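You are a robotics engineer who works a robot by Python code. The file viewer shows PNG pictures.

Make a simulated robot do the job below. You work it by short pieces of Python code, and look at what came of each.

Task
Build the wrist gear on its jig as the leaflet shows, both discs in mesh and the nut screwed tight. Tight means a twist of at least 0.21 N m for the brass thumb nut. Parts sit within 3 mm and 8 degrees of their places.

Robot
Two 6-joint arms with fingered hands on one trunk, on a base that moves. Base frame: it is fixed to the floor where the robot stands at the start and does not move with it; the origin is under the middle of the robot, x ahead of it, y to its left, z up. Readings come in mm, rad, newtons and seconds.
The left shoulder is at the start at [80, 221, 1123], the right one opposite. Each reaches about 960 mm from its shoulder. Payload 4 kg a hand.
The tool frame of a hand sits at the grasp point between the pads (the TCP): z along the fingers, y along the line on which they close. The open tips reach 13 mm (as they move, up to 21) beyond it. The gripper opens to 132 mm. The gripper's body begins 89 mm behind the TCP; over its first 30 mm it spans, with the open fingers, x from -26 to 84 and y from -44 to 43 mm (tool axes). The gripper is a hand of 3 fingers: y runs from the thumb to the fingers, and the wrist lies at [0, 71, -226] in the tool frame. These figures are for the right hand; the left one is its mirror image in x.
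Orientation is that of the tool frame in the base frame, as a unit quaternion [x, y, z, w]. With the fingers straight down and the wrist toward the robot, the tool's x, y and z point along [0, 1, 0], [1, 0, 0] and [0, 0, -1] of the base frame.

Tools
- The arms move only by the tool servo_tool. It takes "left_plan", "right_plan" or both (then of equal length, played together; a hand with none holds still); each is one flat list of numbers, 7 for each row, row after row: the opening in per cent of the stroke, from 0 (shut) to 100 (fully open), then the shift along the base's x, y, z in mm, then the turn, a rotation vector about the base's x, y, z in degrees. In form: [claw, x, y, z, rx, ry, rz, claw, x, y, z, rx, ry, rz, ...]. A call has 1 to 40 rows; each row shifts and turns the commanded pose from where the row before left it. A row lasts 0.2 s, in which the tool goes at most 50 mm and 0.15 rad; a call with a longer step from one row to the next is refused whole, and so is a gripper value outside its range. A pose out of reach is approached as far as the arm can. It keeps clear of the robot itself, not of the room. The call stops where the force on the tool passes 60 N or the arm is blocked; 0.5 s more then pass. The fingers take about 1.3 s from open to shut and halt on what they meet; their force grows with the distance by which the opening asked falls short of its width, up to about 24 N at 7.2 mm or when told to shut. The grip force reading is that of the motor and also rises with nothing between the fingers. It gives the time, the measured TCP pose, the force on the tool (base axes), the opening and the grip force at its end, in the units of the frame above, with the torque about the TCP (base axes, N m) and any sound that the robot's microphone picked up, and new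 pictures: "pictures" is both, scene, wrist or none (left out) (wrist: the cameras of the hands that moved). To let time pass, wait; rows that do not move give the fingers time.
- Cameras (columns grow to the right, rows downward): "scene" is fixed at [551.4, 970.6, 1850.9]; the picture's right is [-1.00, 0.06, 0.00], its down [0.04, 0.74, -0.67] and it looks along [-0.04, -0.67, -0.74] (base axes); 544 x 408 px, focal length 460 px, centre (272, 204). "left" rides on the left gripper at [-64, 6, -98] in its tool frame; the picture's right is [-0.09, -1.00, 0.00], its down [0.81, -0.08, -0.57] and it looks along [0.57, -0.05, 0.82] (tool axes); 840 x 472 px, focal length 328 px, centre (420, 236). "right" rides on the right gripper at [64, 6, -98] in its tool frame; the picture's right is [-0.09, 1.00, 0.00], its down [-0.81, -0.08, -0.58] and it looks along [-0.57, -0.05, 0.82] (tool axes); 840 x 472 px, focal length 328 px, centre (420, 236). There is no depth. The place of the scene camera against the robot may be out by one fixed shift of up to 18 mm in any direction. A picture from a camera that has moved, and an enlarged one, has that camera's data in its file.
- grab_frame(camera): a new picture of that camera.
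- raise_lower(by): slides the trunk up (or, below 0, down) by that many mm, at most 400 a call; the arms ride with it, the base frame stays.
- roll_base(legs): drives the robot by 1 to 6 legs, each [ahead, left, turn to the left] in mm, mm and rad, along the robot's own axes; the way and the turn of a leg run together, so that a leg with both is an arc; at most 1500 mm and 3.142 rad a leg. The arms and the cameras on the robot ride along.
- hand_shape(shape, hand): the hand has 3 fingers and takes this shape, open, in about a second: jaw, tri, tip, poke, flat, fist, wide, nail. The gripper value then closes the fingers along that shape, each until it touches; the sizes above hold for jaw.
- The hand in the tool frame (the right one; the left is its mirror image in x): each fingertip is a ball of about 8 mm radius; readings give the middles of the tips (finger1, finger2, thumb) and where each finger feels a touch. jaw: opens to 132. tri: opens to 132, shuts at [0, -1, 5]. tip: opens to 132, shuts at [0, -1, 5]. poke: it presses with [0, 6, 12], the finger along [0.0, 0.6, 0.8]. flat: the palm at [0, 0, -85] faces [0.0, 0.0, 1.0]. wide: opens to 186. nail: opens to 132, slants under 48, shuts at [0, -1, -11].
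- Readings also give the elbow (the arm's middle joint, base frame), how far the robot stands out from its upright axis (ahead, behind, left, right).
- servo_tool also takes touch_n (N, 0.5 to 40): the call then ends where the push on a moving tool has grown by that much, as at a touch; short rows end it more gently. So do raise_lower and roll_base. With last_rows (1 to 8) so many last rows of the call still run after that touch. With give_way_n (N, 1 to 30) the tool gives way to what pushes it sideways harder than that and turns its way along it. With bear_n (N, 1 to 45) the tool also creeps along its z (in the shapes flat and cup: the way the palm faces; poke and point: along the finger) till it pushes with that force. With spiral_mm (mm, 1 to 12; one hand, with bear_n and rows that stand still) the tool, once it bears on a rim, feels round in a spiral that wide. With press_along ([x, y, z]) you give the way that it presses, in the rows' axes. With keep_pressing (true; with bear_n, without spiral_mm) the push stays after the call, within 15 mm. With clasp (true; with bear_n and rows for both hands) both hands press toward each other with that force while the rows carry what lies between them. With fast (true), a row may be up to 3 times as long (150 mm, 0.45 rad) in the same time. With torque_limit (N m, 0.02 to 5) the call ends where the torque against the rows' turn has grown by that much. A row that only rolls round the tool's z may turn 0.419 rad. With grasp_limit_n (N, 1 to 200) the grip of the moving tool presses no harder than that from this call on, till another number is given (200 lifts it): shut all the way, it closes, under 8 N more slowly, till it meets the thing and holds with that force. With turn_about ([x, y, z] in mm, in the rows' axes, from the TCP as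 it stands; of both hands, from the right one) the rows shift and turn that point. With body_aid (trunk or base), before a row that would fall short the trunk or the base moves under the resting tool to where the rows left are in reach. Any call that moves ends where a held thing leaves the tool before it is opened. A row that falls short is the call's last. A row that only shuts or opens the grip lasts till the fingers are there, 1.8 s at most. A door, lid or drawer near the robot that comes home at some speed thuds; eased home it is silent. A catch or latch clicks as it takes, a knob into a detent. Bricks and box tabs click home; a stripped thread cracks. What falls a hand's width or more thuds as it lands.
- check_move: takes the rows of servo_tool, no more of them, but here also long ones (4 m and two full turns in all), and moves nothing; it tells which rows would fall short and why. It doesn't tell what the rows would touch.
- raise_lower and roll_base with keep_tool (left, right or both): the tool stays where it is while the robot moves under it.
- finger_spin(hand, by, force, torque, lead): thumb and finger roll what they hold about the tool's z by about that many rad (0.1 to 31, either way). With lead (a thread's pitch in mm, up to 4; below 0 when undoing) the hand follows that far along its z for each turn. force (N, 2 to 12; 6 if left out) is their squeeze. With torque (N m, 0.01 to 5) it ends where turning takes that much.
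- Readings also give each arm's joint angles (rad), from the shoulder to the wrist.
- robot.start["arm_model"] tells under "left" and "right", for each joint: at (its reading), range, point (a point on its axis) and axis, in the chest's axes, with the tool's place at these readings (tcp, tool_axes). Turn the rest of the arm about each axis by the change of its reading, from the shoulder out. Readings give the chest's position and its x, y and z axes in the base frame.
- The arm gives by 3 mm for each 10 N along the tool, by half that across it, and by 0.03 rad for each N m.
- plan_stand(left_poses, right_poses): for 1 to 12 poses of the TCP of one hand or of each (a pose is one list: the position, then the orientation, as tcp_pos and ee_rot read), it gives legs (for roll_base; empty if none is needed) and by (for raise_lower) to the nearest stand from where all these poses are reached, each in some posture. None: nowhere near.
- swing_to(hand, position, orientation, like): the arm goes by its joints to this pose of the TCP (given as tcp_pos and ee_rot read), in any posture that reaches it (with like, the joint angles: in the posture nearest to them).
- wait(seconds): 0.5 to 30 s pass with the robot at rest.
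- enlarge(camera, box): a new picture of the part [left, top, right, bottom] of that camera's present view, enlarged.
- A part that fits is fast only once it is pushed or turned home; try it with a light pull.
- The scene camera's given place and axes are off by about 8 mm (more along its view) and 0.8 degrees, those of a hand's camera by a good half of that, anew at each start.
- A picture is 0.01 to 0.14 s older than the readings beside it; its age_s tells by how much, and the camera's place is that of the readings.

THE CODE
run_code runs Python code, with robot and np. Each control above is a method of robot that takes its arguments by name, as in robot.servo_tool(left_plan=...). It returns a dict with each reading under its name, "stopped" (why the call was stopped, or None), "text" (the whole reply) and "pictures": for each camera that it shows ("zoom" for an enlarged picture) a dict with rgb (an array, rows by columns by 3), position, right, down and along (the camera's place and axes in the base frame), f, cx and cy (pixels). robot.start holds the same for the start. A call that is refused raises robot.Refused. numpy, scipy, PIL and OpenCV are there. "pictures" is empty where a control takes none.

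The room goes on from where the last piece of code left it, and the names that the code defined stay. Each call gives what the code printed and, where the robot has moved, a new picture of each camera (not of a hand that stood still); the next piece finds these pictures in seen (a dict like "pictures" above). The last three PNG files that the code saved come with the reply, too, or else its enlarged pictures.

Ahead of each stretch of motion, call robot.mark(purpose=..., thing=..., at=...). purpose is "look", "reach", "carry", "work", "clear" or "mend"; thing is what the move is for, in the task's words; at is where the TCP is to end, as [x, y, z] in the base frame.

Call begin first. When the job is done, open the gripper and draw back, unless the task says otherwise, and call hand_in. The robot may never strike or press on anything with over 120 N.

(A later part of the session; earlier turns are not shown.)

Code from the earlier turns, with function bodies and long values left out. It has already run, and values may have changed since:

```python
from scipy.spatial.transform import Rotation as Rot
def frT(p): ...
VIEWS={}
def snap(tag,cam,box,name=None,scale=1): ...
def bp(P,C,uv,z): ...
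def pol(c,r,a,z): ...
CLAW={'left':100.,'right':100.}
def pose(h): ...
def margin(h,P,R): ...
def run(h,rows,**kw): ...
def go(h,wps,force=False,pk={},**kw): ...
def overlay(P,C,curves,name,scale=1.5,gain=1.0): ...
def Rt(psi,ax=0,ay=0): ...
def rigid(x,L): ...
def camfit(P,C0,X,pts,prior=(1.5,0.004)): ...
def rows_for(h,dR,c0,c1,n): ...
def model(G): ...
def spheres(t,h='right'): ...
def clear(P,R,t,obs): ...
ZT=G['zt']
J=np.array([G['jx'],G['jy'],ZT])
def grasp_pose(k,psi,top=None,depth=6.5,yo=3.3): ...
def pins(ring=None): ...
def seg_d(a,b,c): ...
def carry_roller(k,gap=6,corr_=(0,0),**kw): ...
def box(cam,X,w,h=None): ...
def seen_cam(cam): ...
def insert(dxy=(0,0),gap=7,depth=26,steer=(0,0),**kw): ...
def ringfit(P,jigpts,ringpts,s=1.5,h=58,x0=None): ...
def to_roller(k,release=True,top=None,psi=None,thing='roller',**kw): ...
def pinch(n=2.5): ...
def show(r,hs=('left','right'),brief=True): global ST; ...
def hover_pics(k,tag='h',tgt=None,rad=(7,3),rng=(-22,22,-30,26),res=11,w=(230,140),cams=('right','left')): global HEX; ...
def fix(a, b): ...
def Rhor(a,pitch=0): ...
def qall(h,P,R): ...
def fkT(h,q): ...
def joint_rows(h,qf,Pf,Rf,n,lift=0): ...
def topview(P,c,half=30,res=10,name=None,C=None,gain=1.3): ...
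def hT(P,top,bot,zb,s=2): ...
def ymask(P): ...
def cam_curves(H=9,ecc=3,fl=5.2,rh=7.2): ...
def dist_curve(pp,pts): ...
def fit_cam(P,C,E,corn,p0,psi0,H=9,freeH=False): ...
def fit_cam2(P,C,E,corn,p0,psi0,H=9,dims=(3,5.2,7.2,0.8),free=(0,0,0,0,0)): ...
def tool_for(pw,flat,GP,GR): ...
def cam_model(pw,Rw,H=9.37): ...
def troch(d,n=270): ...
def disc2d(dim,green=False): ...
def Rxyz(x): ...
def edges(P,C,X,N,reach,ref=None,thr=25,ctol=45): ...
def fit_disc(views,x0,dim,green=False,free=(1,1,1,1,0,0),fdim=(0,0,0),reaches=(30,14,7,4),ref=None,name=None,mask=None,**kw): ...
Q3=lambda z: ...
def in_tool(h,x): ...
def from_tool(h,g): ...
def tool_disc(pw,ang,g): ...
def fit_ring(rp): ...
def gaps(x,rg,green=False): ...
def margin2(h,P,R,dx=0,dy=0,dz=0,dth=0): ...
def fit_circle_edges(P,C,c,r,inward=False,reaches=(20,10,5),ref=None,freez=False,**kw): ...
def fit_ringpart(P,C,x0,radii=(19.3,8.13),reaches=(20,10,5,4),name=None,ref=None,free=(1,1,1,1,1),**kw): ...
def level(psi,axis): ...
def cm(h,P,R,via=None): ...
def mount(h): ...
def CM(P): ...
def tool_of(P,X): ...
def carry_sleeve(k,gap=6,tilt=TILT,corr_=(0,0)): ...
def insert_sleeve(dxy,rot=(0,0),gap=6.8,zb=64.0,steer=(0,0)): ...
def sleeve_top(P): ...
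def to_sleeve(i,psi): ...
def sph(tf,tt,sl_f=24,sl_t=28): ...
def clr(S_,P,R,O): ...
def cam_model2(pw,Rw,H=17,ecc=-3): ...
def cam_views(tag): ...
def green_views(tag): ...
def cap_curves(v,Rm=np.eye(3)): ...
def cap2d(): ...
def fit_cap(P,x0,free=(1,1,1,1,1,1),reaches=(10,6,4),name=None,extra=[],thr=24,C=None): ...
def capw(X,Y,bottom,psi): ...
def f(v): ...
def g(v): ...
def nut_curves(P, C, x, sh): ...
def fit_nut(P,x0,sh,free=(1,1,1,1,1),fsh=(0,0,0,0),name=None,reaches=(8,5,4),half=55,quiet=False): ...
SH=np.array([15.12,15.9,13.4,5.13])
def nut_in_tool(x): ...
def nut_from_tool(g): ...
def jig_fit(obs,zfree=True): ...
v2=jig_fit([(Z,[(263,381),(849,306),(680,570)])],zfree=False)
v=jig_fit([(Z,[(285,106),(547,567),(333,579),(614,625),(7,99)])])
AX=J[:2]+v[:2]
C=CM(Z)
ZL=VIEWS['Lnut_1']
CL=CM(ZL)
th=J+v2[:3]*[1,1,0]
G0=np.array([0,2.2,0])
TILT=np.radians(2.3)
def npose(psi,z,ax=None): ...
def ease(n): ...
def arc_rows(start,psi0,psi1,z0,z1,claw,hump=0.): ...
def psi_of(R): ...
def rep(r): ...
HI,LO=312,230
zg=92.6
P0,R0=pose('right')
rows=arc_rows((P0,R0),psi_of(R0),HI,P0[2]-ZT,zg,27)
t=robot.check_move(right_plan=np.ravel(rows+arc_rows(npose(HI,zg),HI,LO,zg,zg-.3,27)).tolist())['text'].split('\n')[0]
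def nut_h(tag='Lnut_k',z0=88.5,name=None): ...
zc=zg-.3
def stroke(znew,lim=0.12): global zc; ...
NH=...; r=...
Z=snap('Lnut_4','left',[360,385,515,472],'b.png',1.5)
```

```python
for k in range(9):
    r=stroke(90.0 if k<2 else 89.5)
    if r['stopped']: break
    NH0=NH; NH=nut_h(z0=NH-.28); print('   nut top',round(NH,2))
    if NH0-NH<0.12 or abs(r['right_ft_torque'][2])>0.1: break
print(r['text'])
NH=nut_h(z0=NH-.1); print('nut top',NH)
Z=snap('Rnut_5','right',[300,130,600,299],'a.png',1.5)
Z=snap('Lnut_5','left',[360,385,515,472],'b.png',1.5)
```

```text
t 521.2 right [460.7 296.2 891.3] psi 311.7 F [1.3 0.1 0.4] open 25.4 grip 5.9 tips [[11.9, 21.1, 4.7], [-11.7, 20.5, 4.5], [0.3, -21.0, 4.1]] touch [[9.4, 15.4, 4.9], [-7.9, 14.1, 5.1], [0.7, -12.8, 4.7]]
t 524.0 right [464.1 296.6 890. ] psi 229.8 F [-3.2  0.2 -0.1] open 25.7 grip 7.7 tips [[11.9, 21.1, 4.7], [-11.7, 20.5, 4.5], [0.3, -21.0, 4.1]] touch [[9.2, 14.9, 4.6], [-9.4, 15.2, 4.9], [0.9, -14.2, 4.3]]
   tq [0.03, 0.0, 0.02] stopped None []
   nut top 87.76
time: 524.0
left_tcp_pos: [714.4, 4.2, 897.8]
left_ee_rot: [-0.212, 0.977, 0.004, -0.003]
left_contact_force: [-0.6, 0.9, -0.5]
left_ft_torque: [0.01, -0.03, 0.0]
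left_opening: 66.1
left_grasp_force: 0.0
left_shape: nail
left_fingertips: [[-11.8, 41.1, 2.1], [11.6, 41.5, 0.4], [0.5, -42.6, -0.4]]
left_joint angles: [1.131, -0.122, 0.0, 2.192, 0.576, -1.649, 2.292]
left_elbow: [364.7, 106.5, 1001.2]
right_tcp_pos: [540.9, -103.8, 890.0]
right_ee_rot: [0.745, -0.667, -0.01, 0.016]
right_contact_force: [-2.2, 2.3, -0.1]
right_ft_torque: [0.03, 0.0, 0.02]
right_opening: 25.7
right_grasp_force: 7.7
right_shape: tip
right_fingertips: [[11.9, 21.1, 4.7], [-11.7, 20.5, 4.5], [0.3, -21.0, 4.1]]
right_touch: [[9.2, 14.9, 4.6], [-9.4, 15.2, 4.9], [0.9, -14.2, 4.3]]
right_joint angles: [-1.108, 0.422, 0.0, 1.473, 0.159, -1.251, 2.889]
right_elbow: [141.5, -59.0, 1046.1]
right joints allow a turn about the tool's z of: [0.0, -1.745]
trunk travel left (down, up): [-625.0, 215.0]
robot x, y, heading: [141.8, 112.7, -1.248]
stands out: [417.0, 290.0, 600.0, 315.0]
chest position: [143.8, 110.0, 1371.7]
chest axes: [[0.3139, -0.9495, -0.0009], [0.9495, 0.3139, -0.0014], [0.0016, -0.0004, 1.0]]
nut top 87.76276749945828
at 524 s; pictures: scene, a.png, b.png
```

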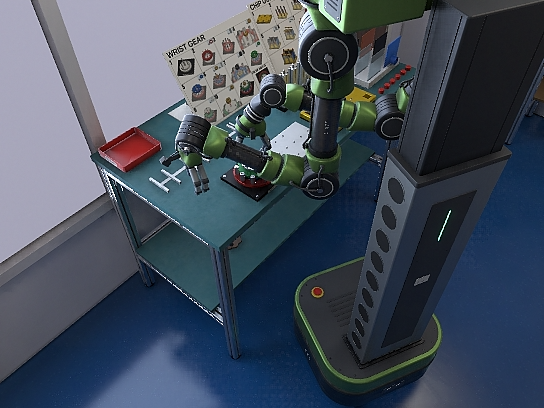

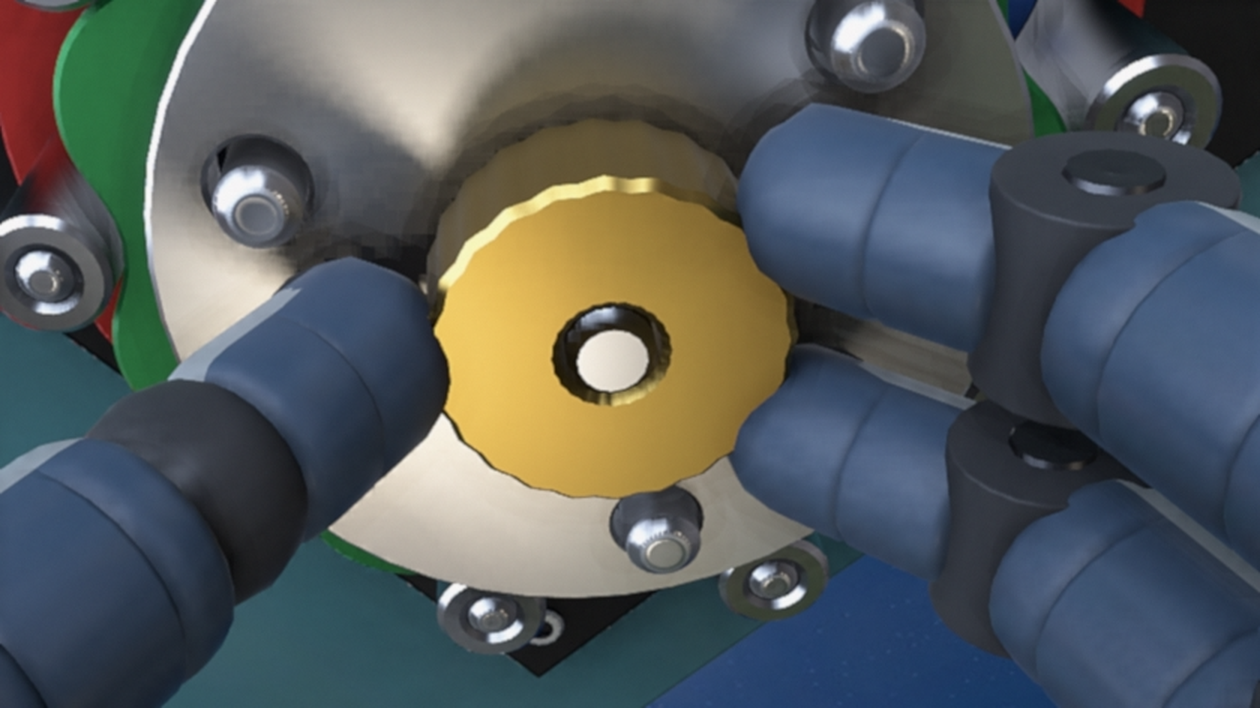

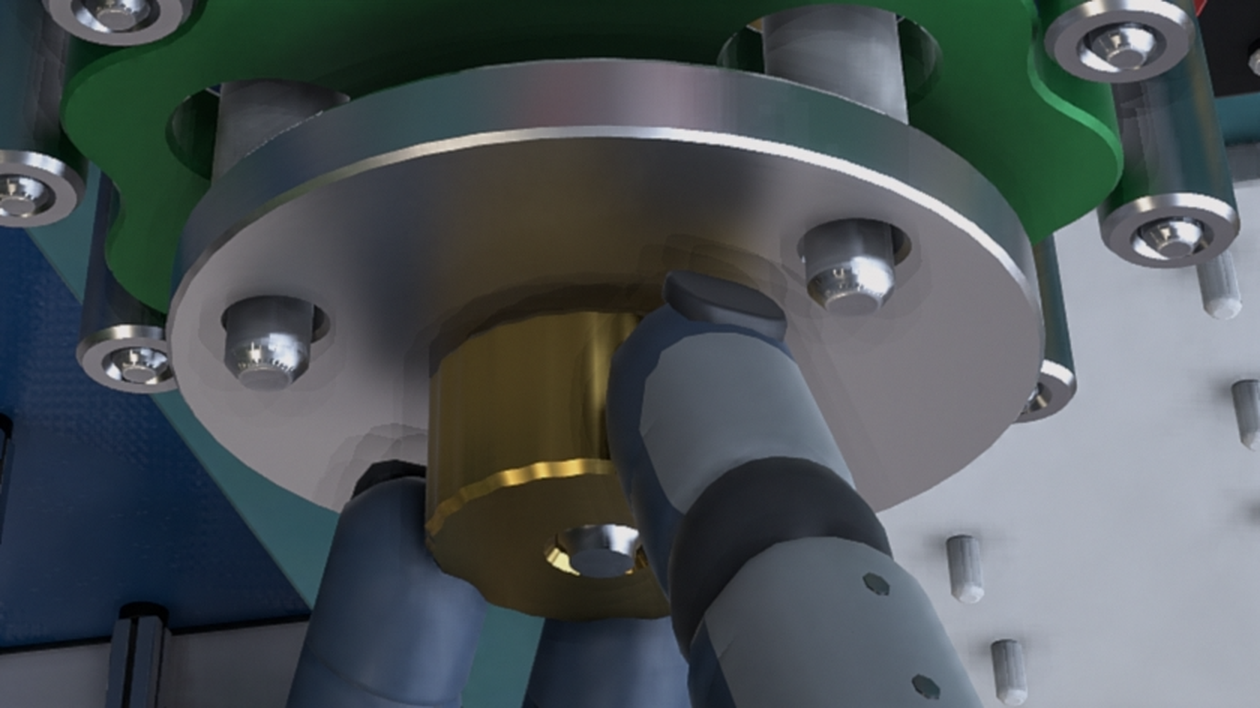

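```python
import io,contextlib
def nut_gap(tag='Lnut_k',g0=15.5,name=None,Z=None):
    Z=snap(tag,'left',[360,385,515,472],name,1.5) if Z is None else Z
    with contextlib.redirect_stdout(io.StringIO()):
        c=fit_cap(Z,[462.96,294.93,ZT+71.63,149.6,0,0],free=(1,0,1,0,0,0))
    n=fit_nut(Z,[th[0]+c[0]-462.96,th[1],c[2]+g0,0,0],SH,free=(1,0,1,0,0),quiet=True,reaches=(10,6,4))
    return n[2]-c[2]
print([round(nut_gap(Z=VIEWS[k],g0=g),2) for k,g in [('Lnut_3',17.6),('Lnut_4',16.2),('Lnut_5',15.9)]])
NG=nut_gap(Z=VIEWS['Lnut_5'],g0=15.9)
AX=AX+0
for k in range(9):
    r=stroke(89.7 if k<2 else 89.3)
    if r['stopped']: break
    NG0=NG; NG=nut_gap(g0=NG-.28); print('   nut top over cap',round(NG,2))
    if NG0-NG<0.1 or abs(r['right_ft_torque'][2])>0.1: break
print(r['text'])
Z=snap('Rnut_6','right',[300,130,600,299],'a.png',1.5)
NG=nut_gap('Lnut_6',g0=NG-.1,name='b.png'); print(NG)
```

```text
[np.float64(17.67), np.float64(16.32), np.float64(16.07)]
t 528.6 right [461.1 297.3 891.3] psi 311.6 F [-0.8  0.4  0.9] open 24.8 grip 6.2 tips [[12.4, 19.9, 5.0], [-11.9, 20.1, 6.3], [-0.7, -22.0, 4.4]] touch [[7.9, 15.3, 5.9], [-7.8, 16.0, 4.5], [-0.8, -15.0, 3.8]]
t 531.3 right [464.5 295.  889.9] psi 230.1 F [-1.9  1.   0.3] open 25.1 grip 8.6 tips [[12.4, 19.9, 5.0], [-11.9, 20.1, 6.3], [-0.4, -21.5, 2.9]] touch [[8.3, 14.9, 4.6], [-8.4, 14.7, 5.4], [-0.4, -14.9, 3.5]]
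   tq [0.04, 0.03, 0.04] stopped None []
   nut top over cap 15.78
t 535.9 right [460.7 295.7 890.9] psi 311.8 F [-0.9 -0.  -0.5] open 25.0 grip 7.5 tips [[12.4, 19.9, 5.0], [-11.9, 20.1, 5.5], [0.3, -21.2, 4.2]] touch [[8.6, 15.1, 5.0], [-8.0, 15.0, 5.3], [1.0, -14.1, 4.0]]
t 538.8 right [463.3 295.4 892. ] psi 229.7 F [-1.5  0.8 -0.4] open 24.5 grip 7.8 tips [[11.8, 20.1, 5.9], [-11.9, 20.1, 5.5], [0.3, -21.2, 4.2]] touch [[9.2, 14.1, 4.8], [-9.2, 15.4, 5.2], [-0.7, -15.3, 4.7]]
   tq [0.0, 0.04, 0.02] stopped None []
   nut top over cap 15.54
t 543.3 right [462.2 295.1 891.1] psi 311.6 F [-0.5  0.2  0.3] open 25.7 grip 7.8 tips [[11.6, 19.2, 5.5], [-11.9, 20.1, 5.5], [0.4, -22.0, 3.6]] touch [[7.5, 14.2, 4.9], [-8.2, 15.1, 4.8], [-0.2, -14.4, 4.4]]
t 546.0 right [462.7 295.3 890.6] psi 229.9 F [-2.9 -0.1  0.2] open 25.9 grip 7.7 tips [[11.6, 19.2, 5.5], [-11.9, 20.1, 5.5], [0.0, -21.7, 4.0]] touch [[8.4, 14.9, 4.4], [-8.2, 15.3, 4.9], [-0.6, -15.3, 3.7]]
   tq [0.01, 0.03, 0.04] stopped None []
   nut top over cap 15.23
t 550.9 right [460.6 296.4 891.5] psi 311.8 F [-0.9  0.1 -0.4] open 24.8 grip 5.7 tips [[11.6, 19.1, 5.8], [-11.9, 20.1, 5.5], [0.1, -22.3, 3.1]] touch [[8.8, 15.2, 6.3], [-7.6, 14.3, 6.8], [1.0, -14.9, 5.4]]
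t 553.7 right [464.1 296.  892.3] psi 229.8 F [-0.8  0.7 -0.5] open 26.5 grip 8.8 tips [[11.6, 19.1, 5.8], [-11.9, 20.1, 5.5], [0.4, -21.2, 2.6]] touch [[8.4, 14.0, 6.4], [-8.5, 14.6, 5.4], [-0.5, -15.0, 4.5]]
   tq [0.04, 0.0, 0.05] stopped None []
   nut top over cap 14.92
t 558.6 right [460.8 295.4 891.5] psi 311.5 F [-0.  -0.6  0.6] open 25.2 grip 6.3 tips [[11.6, 19.1, 5.8], [-11.9, 20.1, 5.5], [-0.6, -20.5, 3.8]] touch [[8.1, 15.6, 5.6], [-8.0, 15.2, 5.7], [-0.3, -14.8, 4.0]]
t 561.6 right [463.9 296.1 891.2] psi 229.6 F [-2.6  1.8  0.4] open 25.6 grip 8.0 tips [[11.6, 19.1, 5.8], [-11.9, 20.1, 5.5], [-0.6, -20.5, 3.8]] touch [[7.6, 14.8, 6.6], [-7.5, 16.3, 6.7], [0.8, -15.4, 5.4]]
   tq [0.03, 0.0, 0.04] stopped None []
   nut top over cap 14.59
t 566.2 right [460.1 295.5 892.9] psi 311.6 F [-0.3  0.4  0.2] open 24.0 grip 8.2 tips [[11.6, 19.1, 5.8], [-11.9, 20.1, 5.5], [-0.6, -20.5, 3.8]] touch [[7.8, 15.1, 6.1], [-7.7, 15.1, 5.7], [-0.6, -14.2, 5.3]]
t 568.9 right [463.3 295.9 891.7] psi 229.8 F [-3.1 -0.6  1.4] open 23.4 grip 8.9 tips [[11.6, 19.1, 5.8], [-11.9, 20.1, 5.5], [-0.6, -20.5, 3.8]] touch [[8.1, 15.3, 7.6], [-7.9, 15.4, 6.0], [-0.2, -13.9, 5.6]]
   tq [0.01, 0.01, 0.06] stopped None []
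   nut top over cap 13.7
t 573.4 right [461.1 295.2 891.2] psi 311.7 F [-0.2 -1.2 -0.5] open 25.4 grip 8.4 tips [[11.6, 19.1, 5.8], [-11.8, 18.5, 5.0], [0.5, -21.2, 2.7]] touch [[9.8, 15.1, 7.2], [-8.3, 14.6, 6.7], [0.9, -14.8, 5.6]]
t 576.2 right [464.1 295.6 896.2] psi 229.6 F [-1.1 -2.3  5.7] open 23.8 grip 5.4 tips [[11.9, 16.4, 4.1], [-11.9, 18.2, 5.2], [-0.3, -19.0, 2.9]] touch [[8.4, 14.2, 8.2], [-10.0, 14.5, 9.2], [-0.8, -14.3, 8.3]]
   tq [0.0, 0.07, 0.09] stopped None []
   nut top over cap 12.34
t 582.0 right [461.6 295.9 893.3] psi 311.5 F [-0.8 -0.2  0.8] open 24.8 grip 5.1 tips [[12.0, 18.7, 5.6], [-11.7, 19.0, 4.2], [0.6, -20.7, 3.9]] touch [[7.8, 14.9, 7.5], [-7.7, 13.6, 8.2], [0.3, -14.9, 6.4]]
t 584.7 right [465.4 295.  895.8] psi 229.9 F [-0.5 -3.4  5.4] open 21.5 grip 5.4 tips [[12.2, 15.8, 5.1], [-12.2, 18.5, 4.7], [0.5, -18.5, 2.7]] touch [[6.9, 14.9, 12.2], [-9.2, 15.1, 10.1], [-1.6, -14.0, 9.0]]
   tq [0.0, 0.04, 0.07] stopped None []
   nut top over cap 12.35
time: 584.7
left_tcp_pos: [714.4, 4.1, 897.8]
left_ee_rot: [-0.212, 0.977, 0.005, -0.002]
left_contact_force: [-0.7, -0.1, 0.1]
left_ft_torque: [-0.01, -0.03, -0.03]
left_opening: 66.1
left_grasp_force: 0.1
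left_shape: nail
left_fingertips: [[-11.8, 41.1, 2.1], [11.6, 41.5, 0.4], [0.5, -42.6, -0.4]]
left_joint angles: [1.131, -0.122, 0.0, 2.19, 0.576, -1.649, 2.292]
left_elbow: [364.7, 106.5, 1001.2]
right_tcp_pos: [540.8, -105.9, 895.8]
right_ee_rot: [0.746, -0.666, -0.012, 0.015]
right_contact_force: [-2.7, -2.1, 5.4]
right_ft_torque: [0.0, 0.04, 0.07]
right_opening: 21.5
right_grasp_force: 5.4
right_shape: tip
right_fingertips: [[12.2, 15.8, 5.1], [-12.2, 18.5, 4.7], [0.5, -18.5, 2.7]]
right_touch: [[6.9, 14.9, 12.2], [-9.2, 15.1, 10.1], [-1.6, -14.0, 9.0]]
right_joint angles: [-1.105, 0.429, 0.0, 1.48, 0.162, -1.267, 2.883]
right_elbow: [147.1, -64.6, 1045.8]
right joints allow a turn about the tool's z of: [0.0, -1.745]
trunk travel left (down, up): [-625.0, 215.0]
robot x, y, heading: [141.8, 112.7, -1.248]
stands out: [420.0, 290.0, 599.0, 316.0]
chest position: [143.6, 111.5, 1372.5]
chest axes: [[0.3139, -0.9495, -0.0011], [0.9495, 0.3139, -0.001], [0.0013, -0.0008, 1.0]]
12.326172575122087
at 585 s; pictures: scene, right, a.png, b.png
```

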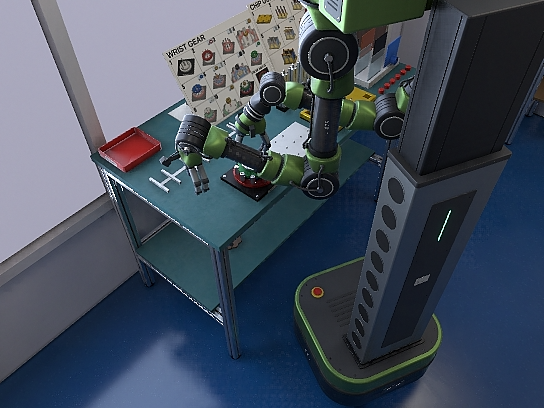

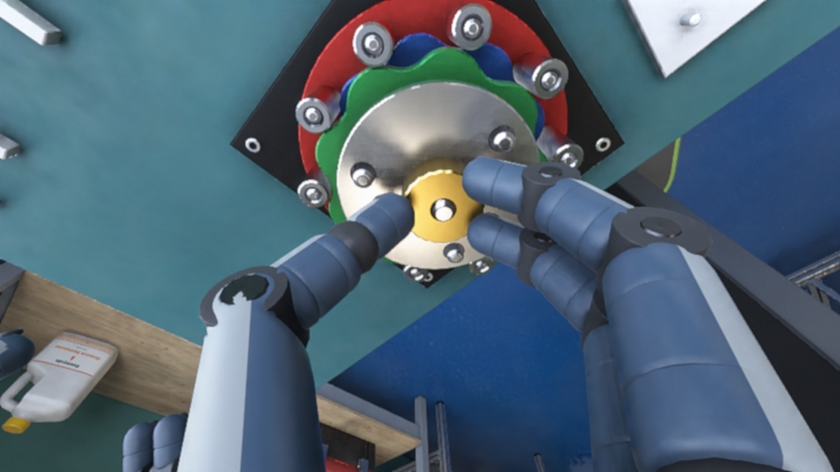

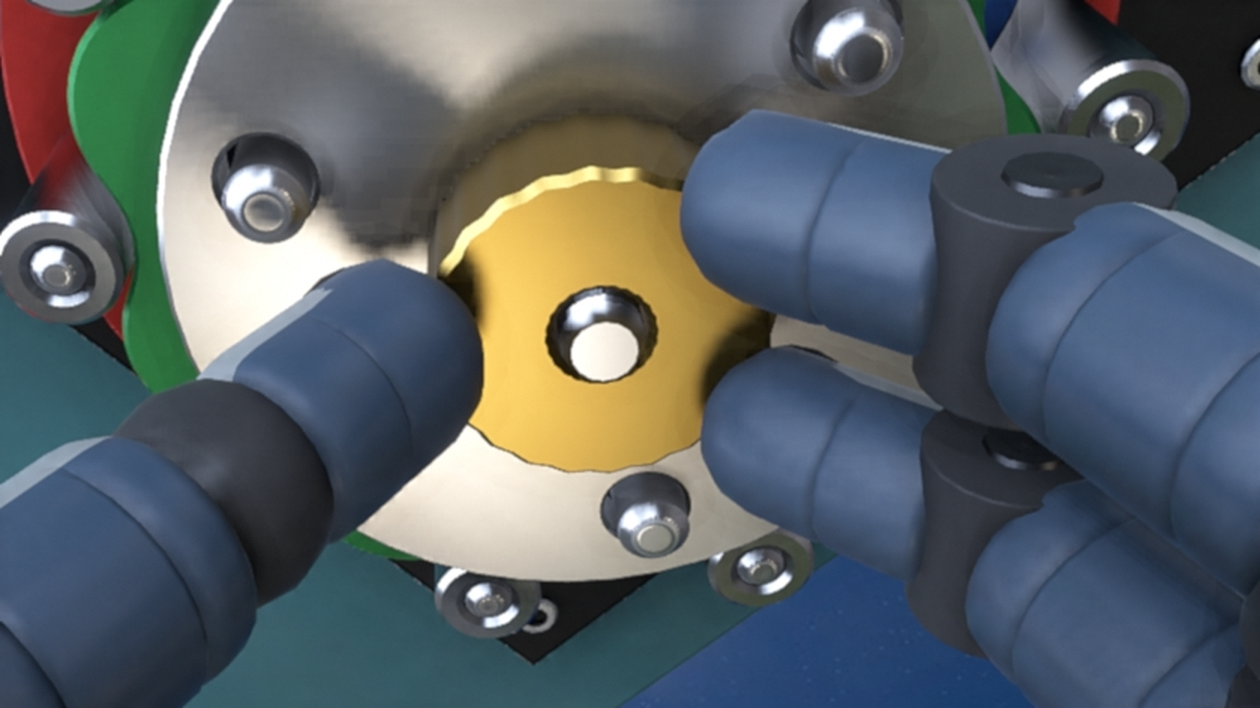

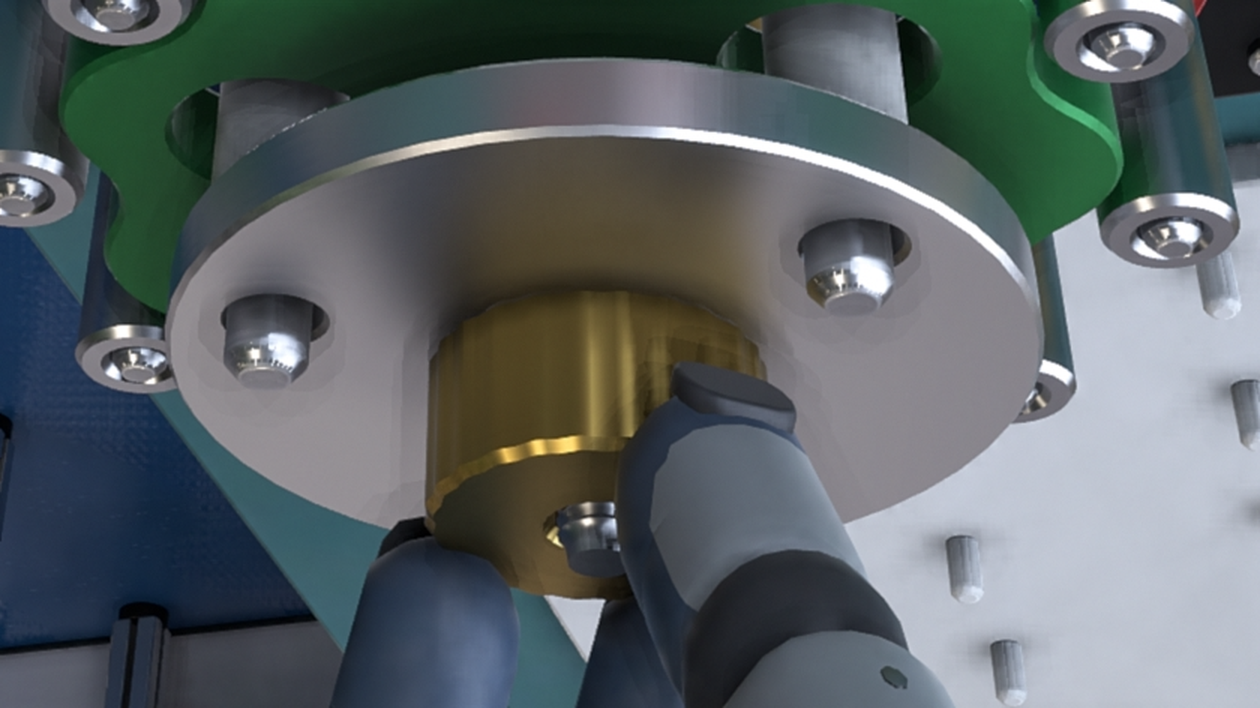

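```python
Pc,Rc=npose(LO,zc)
TILT=np.radians(1.0)
rows=[[28,0,0,0,0,0,0]]+arc_rows((Pc,Rc),LO,272,zc,zc+1.0,28,hump=1.5)
robot.mark(purpose='work',thing='brass thumb nut',at=frT(npose(272,87)[0]).tolist())
r=run('right',rows); rep(r)
Z=snap('Rnut_7','right',[300,130,600,299]); xn=fit_nut(Z,[*AX,ZT+85.6,0,0],SH,free=(1,1,1,0,0),name='a.png')
Z=snap('Lnut_7','left',[360,385,515,472],'b.png',1.5)
Z=snap('Rnut_7w','right',[270,0,620,197],'c.png',1.5)
print(pose('right'))
```

```text
t 588.5 right [462.8 296.  894.3] psi 271.9 F [ 0.7  0.3 -0.6] open 37.6 grip 0.0
   tq [0.02, -0.02, 0.04] stopped None []
nut [466.89 294.18] z 92.3 tilt [0. 0.] shape [15.12 15.9  13.4   5.13] n [81, 55, 57] res 1.72 tool [3.97 1.93 2.68]
(array([462.85, 296.03, 894.3 ]), array([[ 1.  ,  0.03,  0.  ],
       [ 0.03, -1.  , -0.02],
       [ 0.  ,  0.02, -1.  ]]))
at 588 s; pictures: scene, right, a.png, b.png, c.png
```

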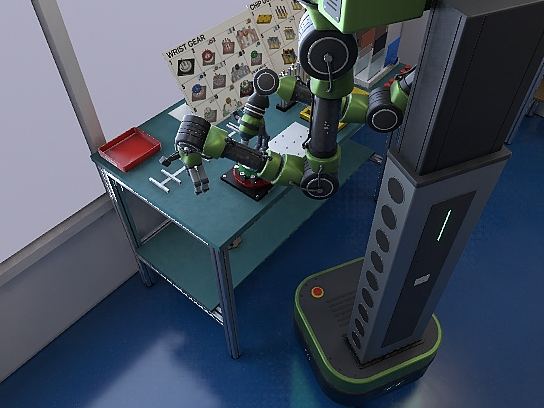

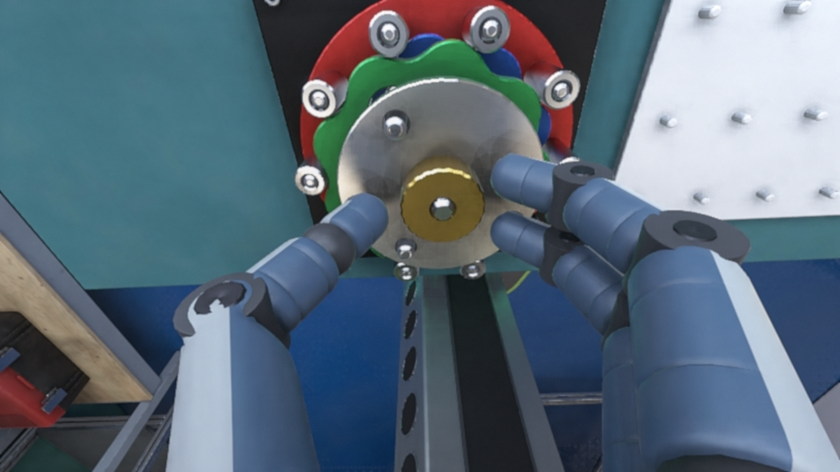

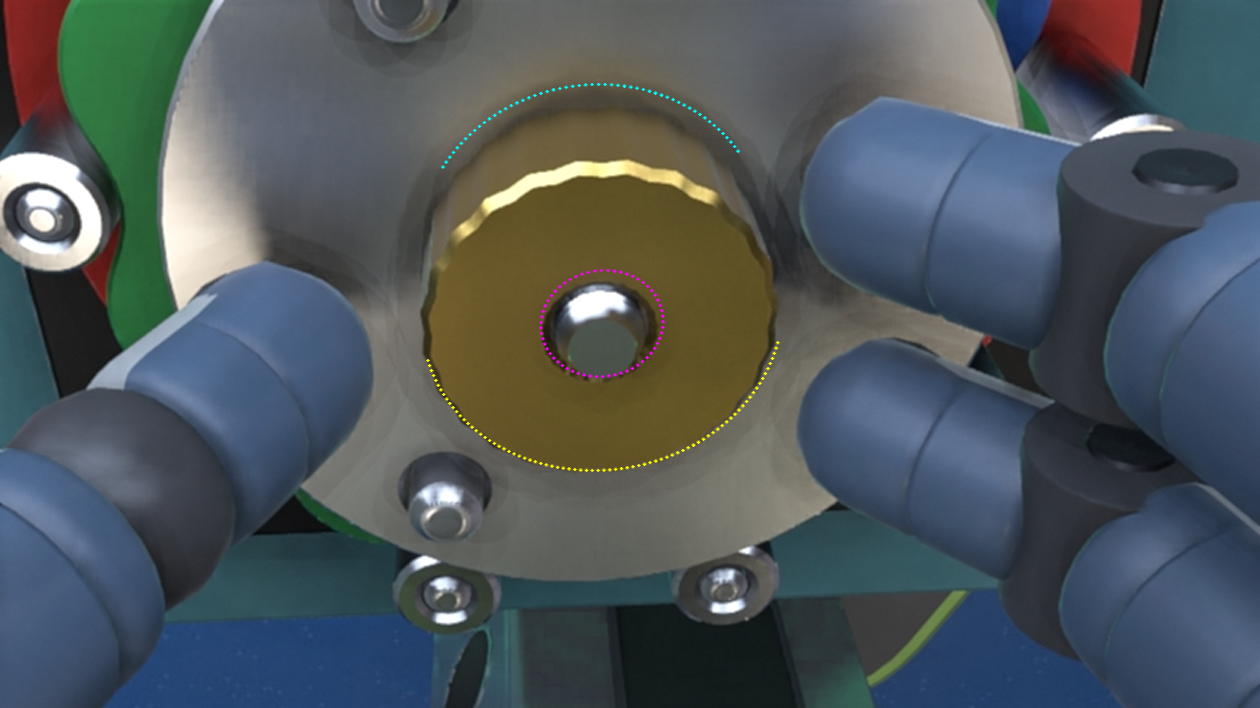

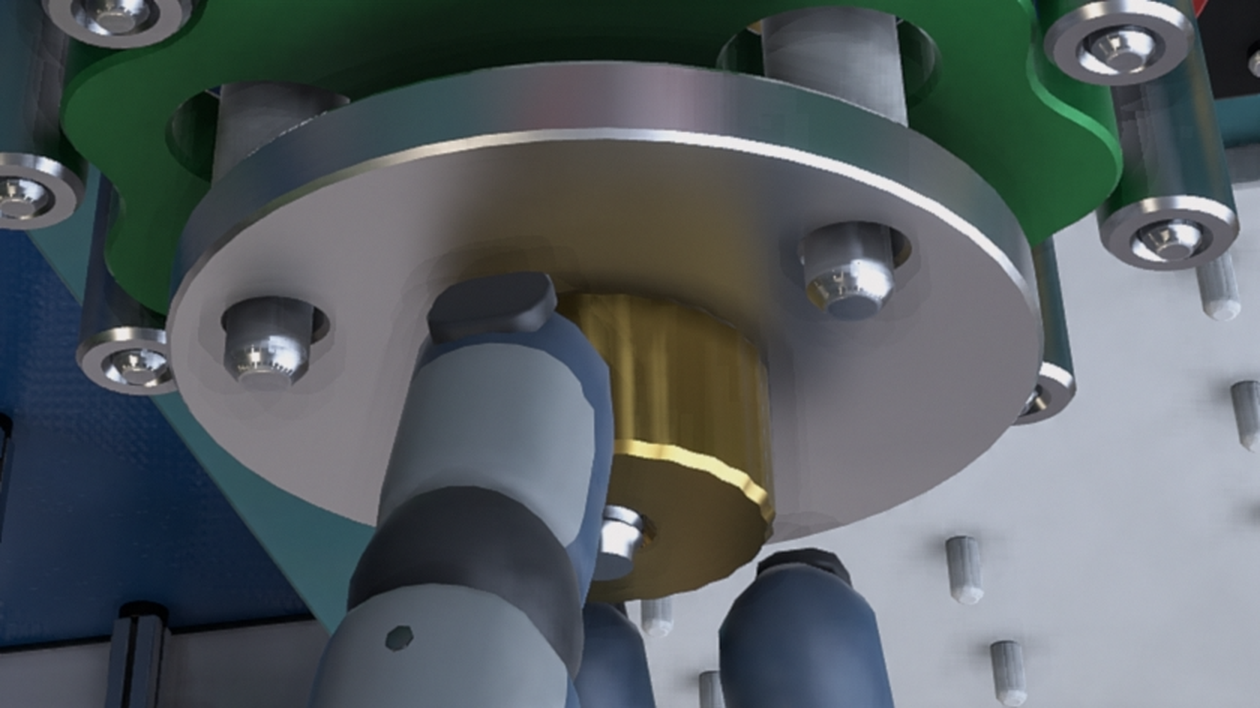

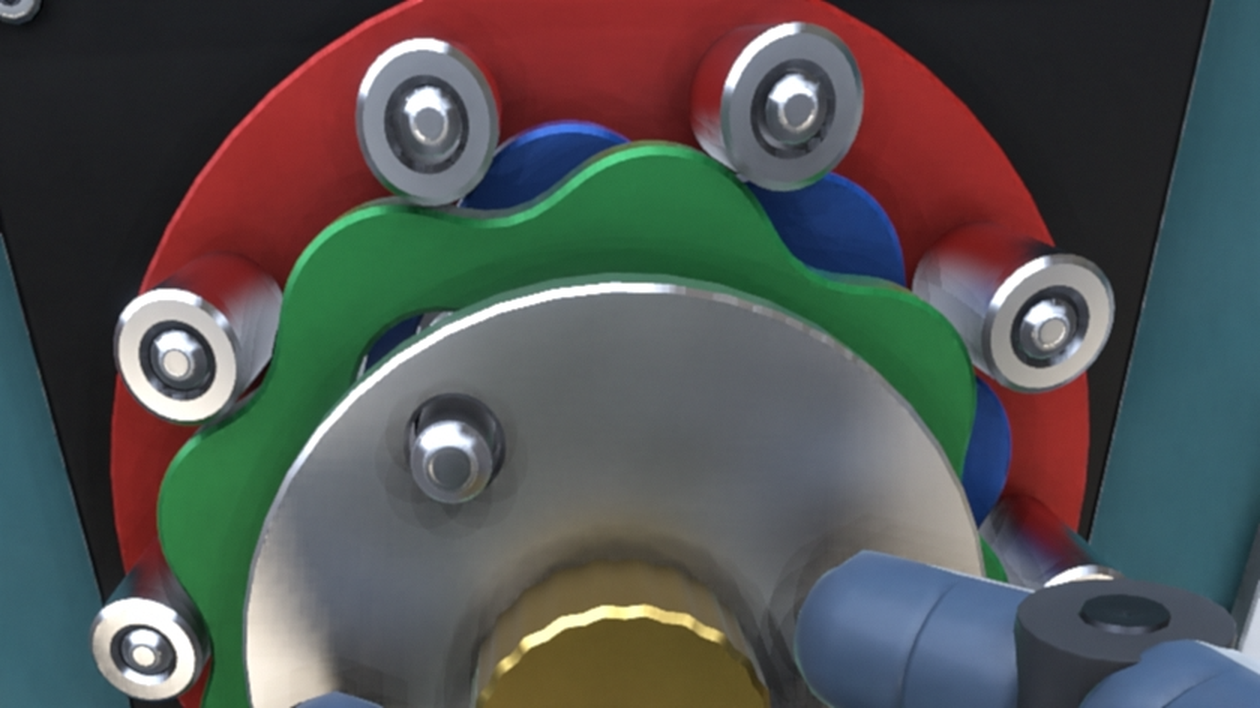

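```python
v=jig_fit([(VIEWS['Rnut_7w'],[(429,122),(797,108),(175,364),(1051,332),(143,655),(450,467)]),(VIEWS['Rnut_7'],[(444,521),(446,597),(725,587)])])
AX=J[:2]+v[:2]; Z=VIEWS['Rnut_7']; print(AX, bp(Z,CM(Z),np.array([602,347])/1.5,ZT+88.6+v[2]).round(2))
P0,R0=pose('right'); print('axis in tool',R0.T@(np.r_[AX,ZT+86]-P0))
P1=np.r_[AX,ZT+85.5]-R0@np.array([0,1.8,0]); print(P1-P0)
robot.mark(purpose='work',thing='brass thumb nut',at=frT(P1+[0,0,1.3]).tolist())
r=go('right',[(np.r_[P1[:2],P0[2]-4],None,27,2),(P1,None,27,1.2)],touch_n=2); rep(r)
Z=snap('Rnut_8','right',[300,130,600,299],'a.png',1.5)
Z=snap('Lnut_8','left',[360,385,515,472],'b.png',1.5)
```

```text
[[0, 9, 1, 8, 2, 10], [11, 4, 5]] [-0.11 -1.11  0.36  0.05] [-1.5  0.5 -0.5  0.7 -0.6 -1.1 -1.  -0.4 -0.4  0.2  2.4 -1.7  3.  -0.9 -0.4  1.2 -1.4  2.1]
[462.72 293.63] [[462.71 294.   888.33]]
axis in tool [-0.24  2.25  8.97]
[-0.19 -0.6  -9.46]
t 590.2 right [461.9 297.  887.2] psi 271.7 F [-0.2  1.1  3.6] open 36.6 grip 0.1
   tq [0.04, 0.0, 0.02] stopped None []
at 590 s; pictures: scene, right, a.png, b.png
```

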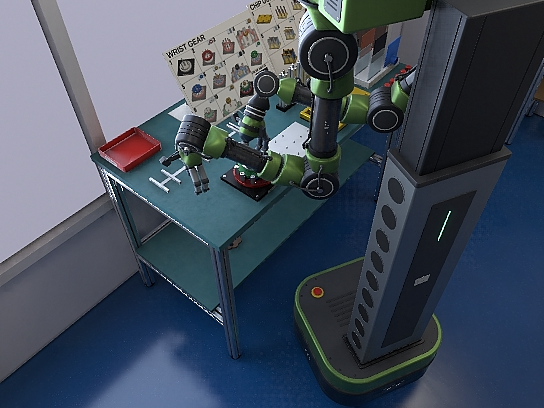

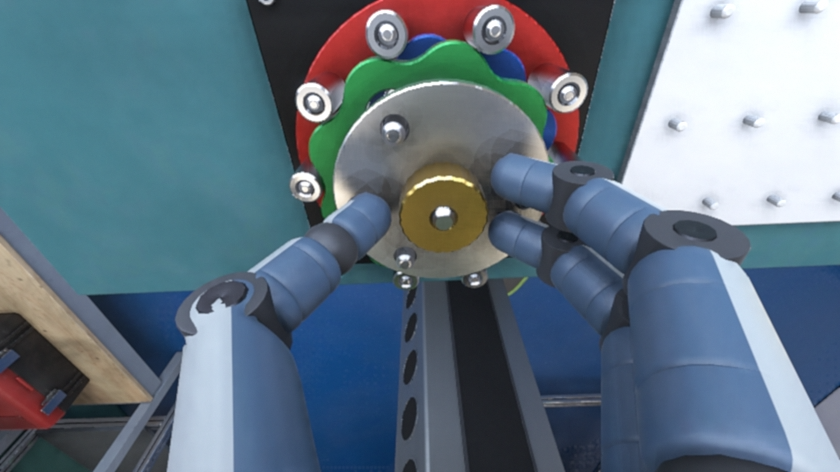

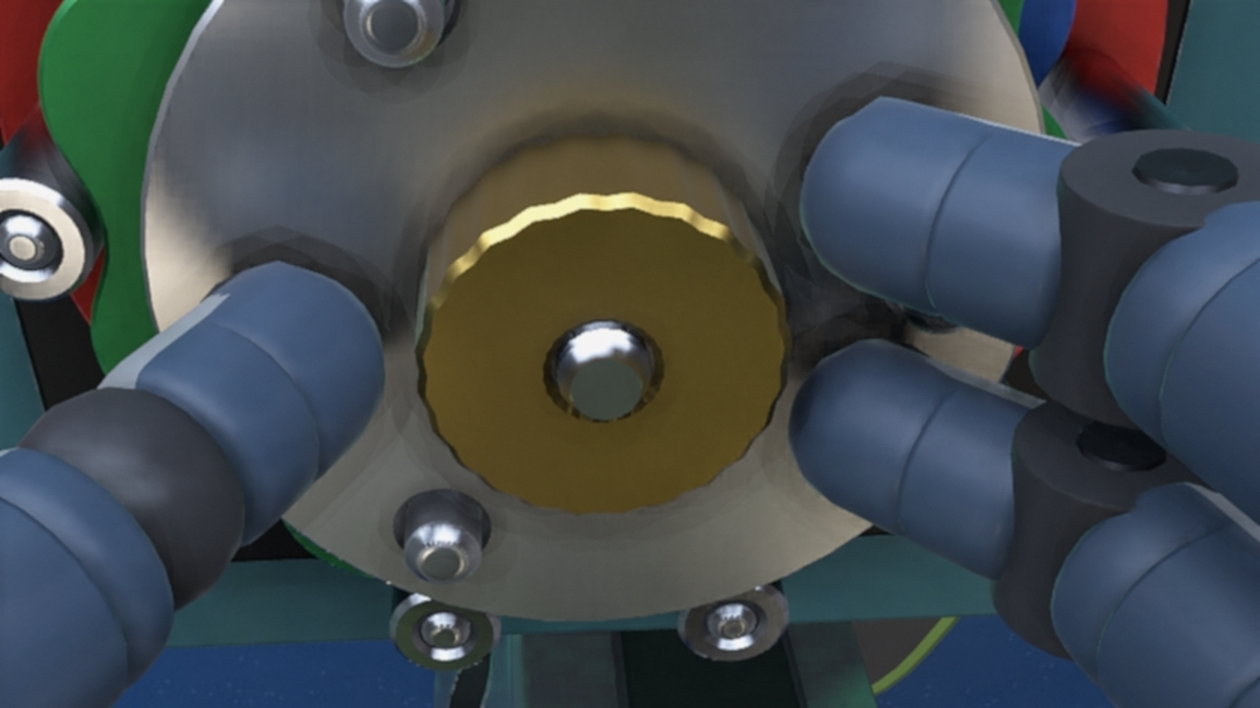

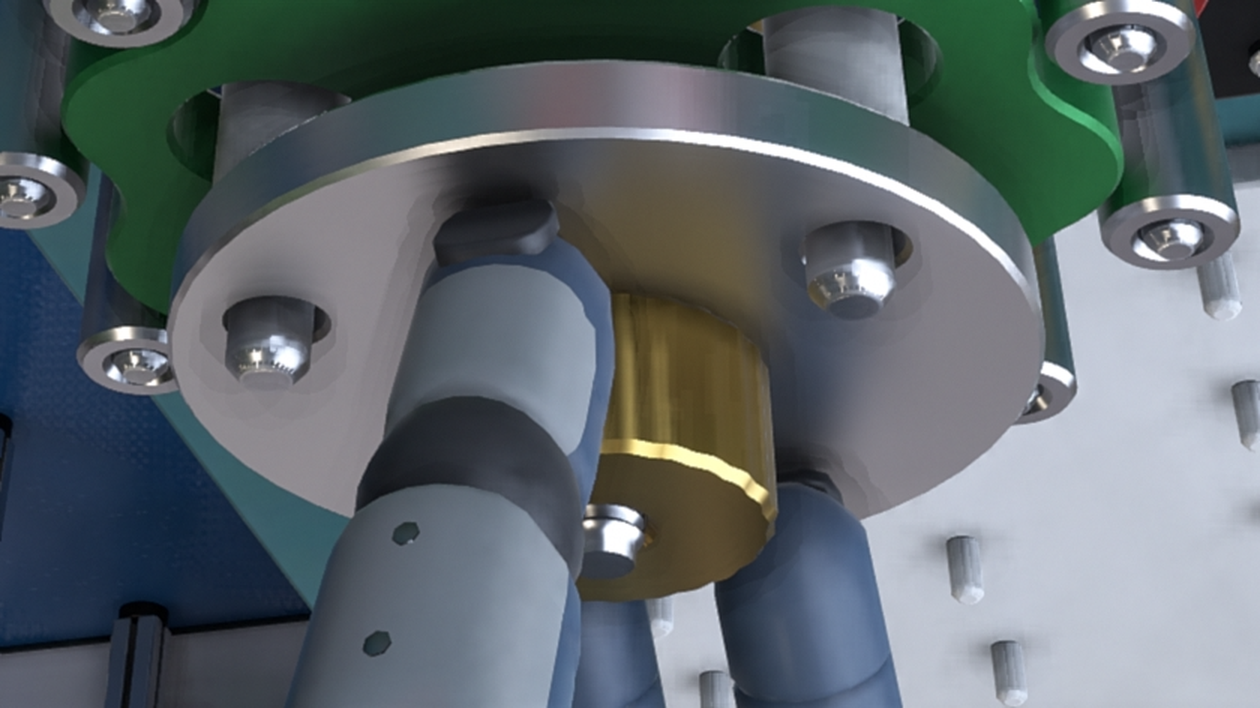

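```python
r=run('right',[[0,0,0,0,0,0,0]],grasp_limit_n=18); rep(r)
Z=snap('Rnut_9','right',[300,130,600,299],'a.png',1.5)
Z=snap('Lnut_9','left',[360,385,515,472],'b.png',1.5)
```

```text
t 591.1 right [461.7 295.1 888. ] psi 271.7 F [-0.5 -0.2  3.3] open 23.3 grip 0.1
   tq [-0.07, 0.03, -0.04] stopped None []
at 591 s; pictures: scene, right, a.png, b.png
```

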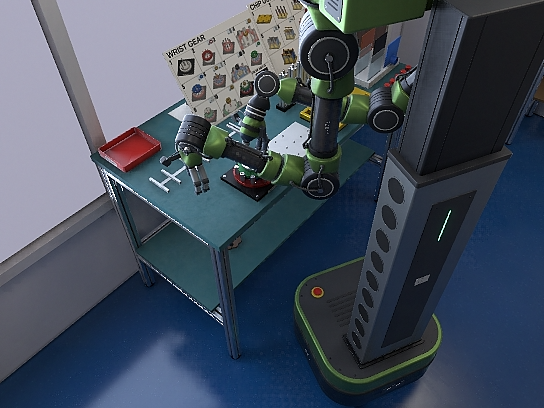

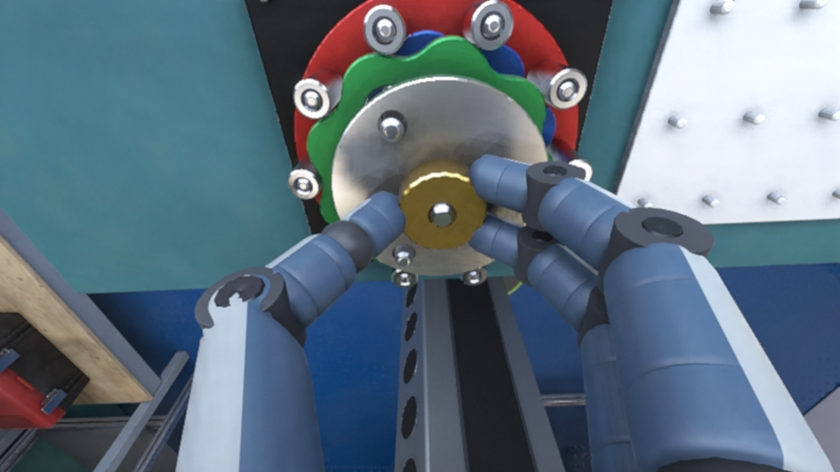

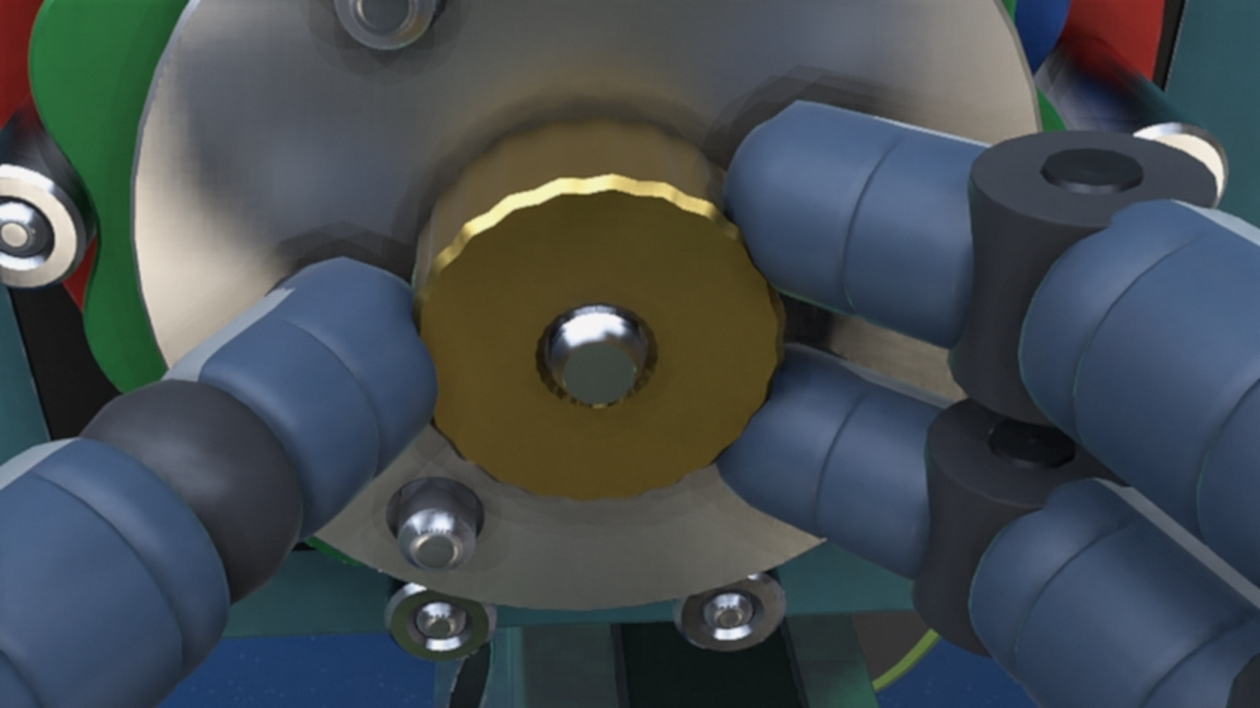

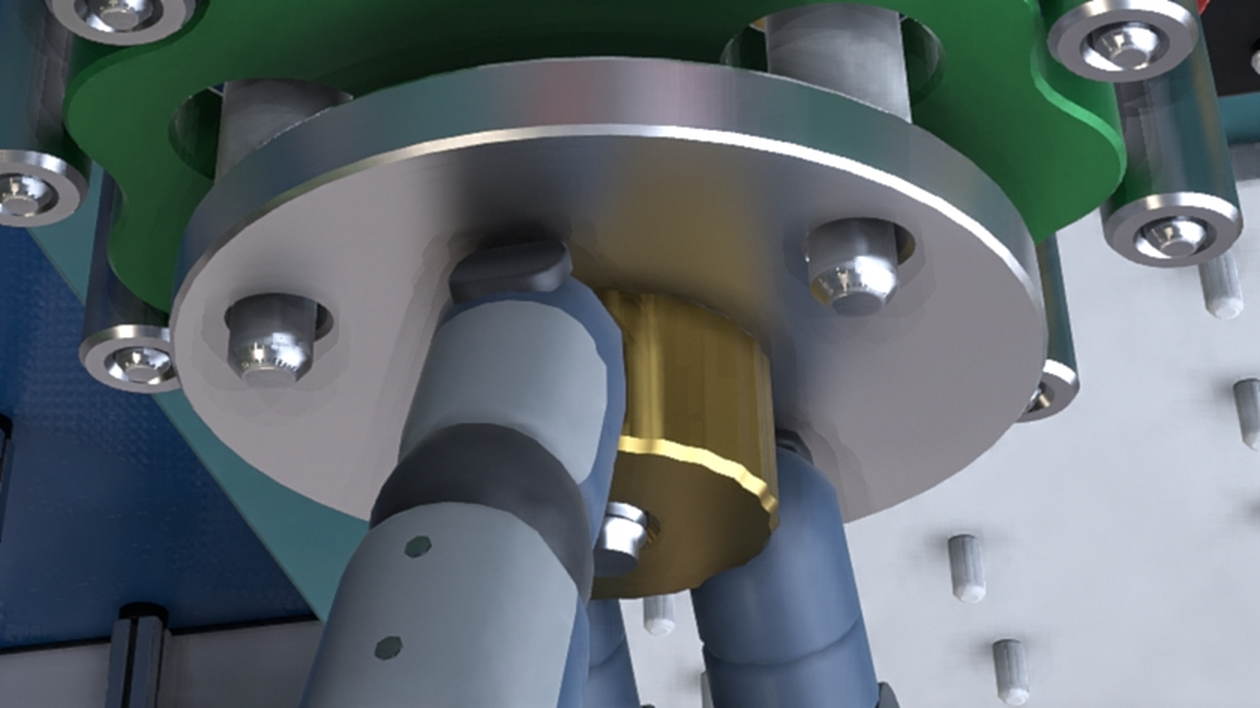

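```python
print(r['text'])
r=robot.wait(seconds=0.6); show(r,('right',)); print(r['text'])
```

```text
time: 591.1
left_tcp_pos: [713.9, 4.6, 898.8]
left_ee_rot: [-0.212, 0.977, 0.004, -0.003]
left_contact_force: [0.5, -0.3, -0.7]
left_mean force: [0.25, 0.37, 0.34]
left_ft_torque: [-0.01, 0.01, 0.01]
left_opening: 66.1
left_grasp_force: 0.1
left_shape: nail
left_fingertips: [[-11.8, 41.1, 2.1], [11.6, 41.5, 0.4], [0.5, -42.6, -0.4]]
left_joint angles: [1.131, -0.122, 0.0, 2.19, 0.576, -1.649, 2.292]
left_elbow: [364.7, 106.5, 1001.2]
right_tcp_pos: [538.1, -103.3, 888.0]
right_ee_rot: [0.934, -0.356, -0.001, 0.007]
right_contact_force: [-0.5, 0.2, 3.3]
right_mean force: [-0.61, 0.55, 6.5]
right_ft_torque: [-0.07, 0.03, -0.04]
right_opening: 23.3
right_grasp_force: 0.1
right_shape: tip
right_fingertips: [[11.8, 19.4, 6.3], [-12.2, 18.3, 6.7], [0.0, -21.2, 4.2]]
right_joint angles: [-1.033, 0.482, 0.0, 1.365, 0.585, -1.48, 2.136]
right_elbow: [161.4, -80.2, 1060.7]
right joints allow a turn about the tool's z of: [0.698, -1.047]
trunk travel left (down, up): [-625.0, 215.0]
robot x, y, heading: [141.8, 112.7, -1.248]
stands out: [424.0, 290.0, 599.0, 318.0]
chest position: [143.2, 111.7, 1372.5]
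chest axes: [[0.3139, -0.9494, -0.0006], [0.9494, 0.3139, -0.001], [0.0011, -0.0003, 1.0]]
t 591.8 right [461.3 297.2 886.9] psi 271.7 F [-2.6  1.   3.7] open 19.0 grip 17.9
time: 591.8
left_tcp_pos: [714.7, 5.9, 896.9]
left_ee_rot: [-0.212, 0.977, 0.004, -0.003]
left_contact_force: [-0.3, -0.4, -0.4]
left_mean force: [-0.46, 0.05, -0.15]
left_ft_torque: [-0.01, -0.02, -0.01]
left_opening: 66.1
left_grasp_force: 0.1
left_shape: nail
left_fingertips: [[-11.8, 41.1, 2.1], [11.6, 41.5, 0.4], [0.5, -42.6, -0.4]]
left_joint angles: [1.131, -0.122, 0.0, 2.19, 0.576, -1.649, 2.292]
left_elbow: [364.7, 106.5, 1001.2]
right_tcp_pos: [539.3, -101.5, 886.9]
right_ee_rot: [0.934, -0.356, 0.0, 0.004]
right_contact_force: [-1.2, 2.5, 3.7]
right_mean force: [-1.05, 1.49, 8.09]
right_ft_torque: [-0.21, 0.2, 0.02]
right_opening: 19.0
right_grasp_force: 17.9
right_shape: tip
right_fingertips: [[12.1, 16.5, 4.6], [-12.2, 15.0, 5.0], [0.4, -17.2, 2.5]]
right_joint angles: [-1.033, 0.483, 0.0, 1.361, 0.59, -1.478, 2.133]
right_elbow: [161.4, -80.2, 1060.7]
trunk travel left (down, up): [-625.0, 215.0]
robot x, y, heading: [141.8, 112.7, -1.248]
stands out: [425.0, 290.0, 600.0, 317.0]
chest position: [144.3, 111.5, 1371.7]
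chest axes: [[0.3141, -0.9494, -0.0008], [0.9494, 0.3141, -0.0015], [0.0017, -0.0003, 1.0]]
at 592 s; pictures: scene
```

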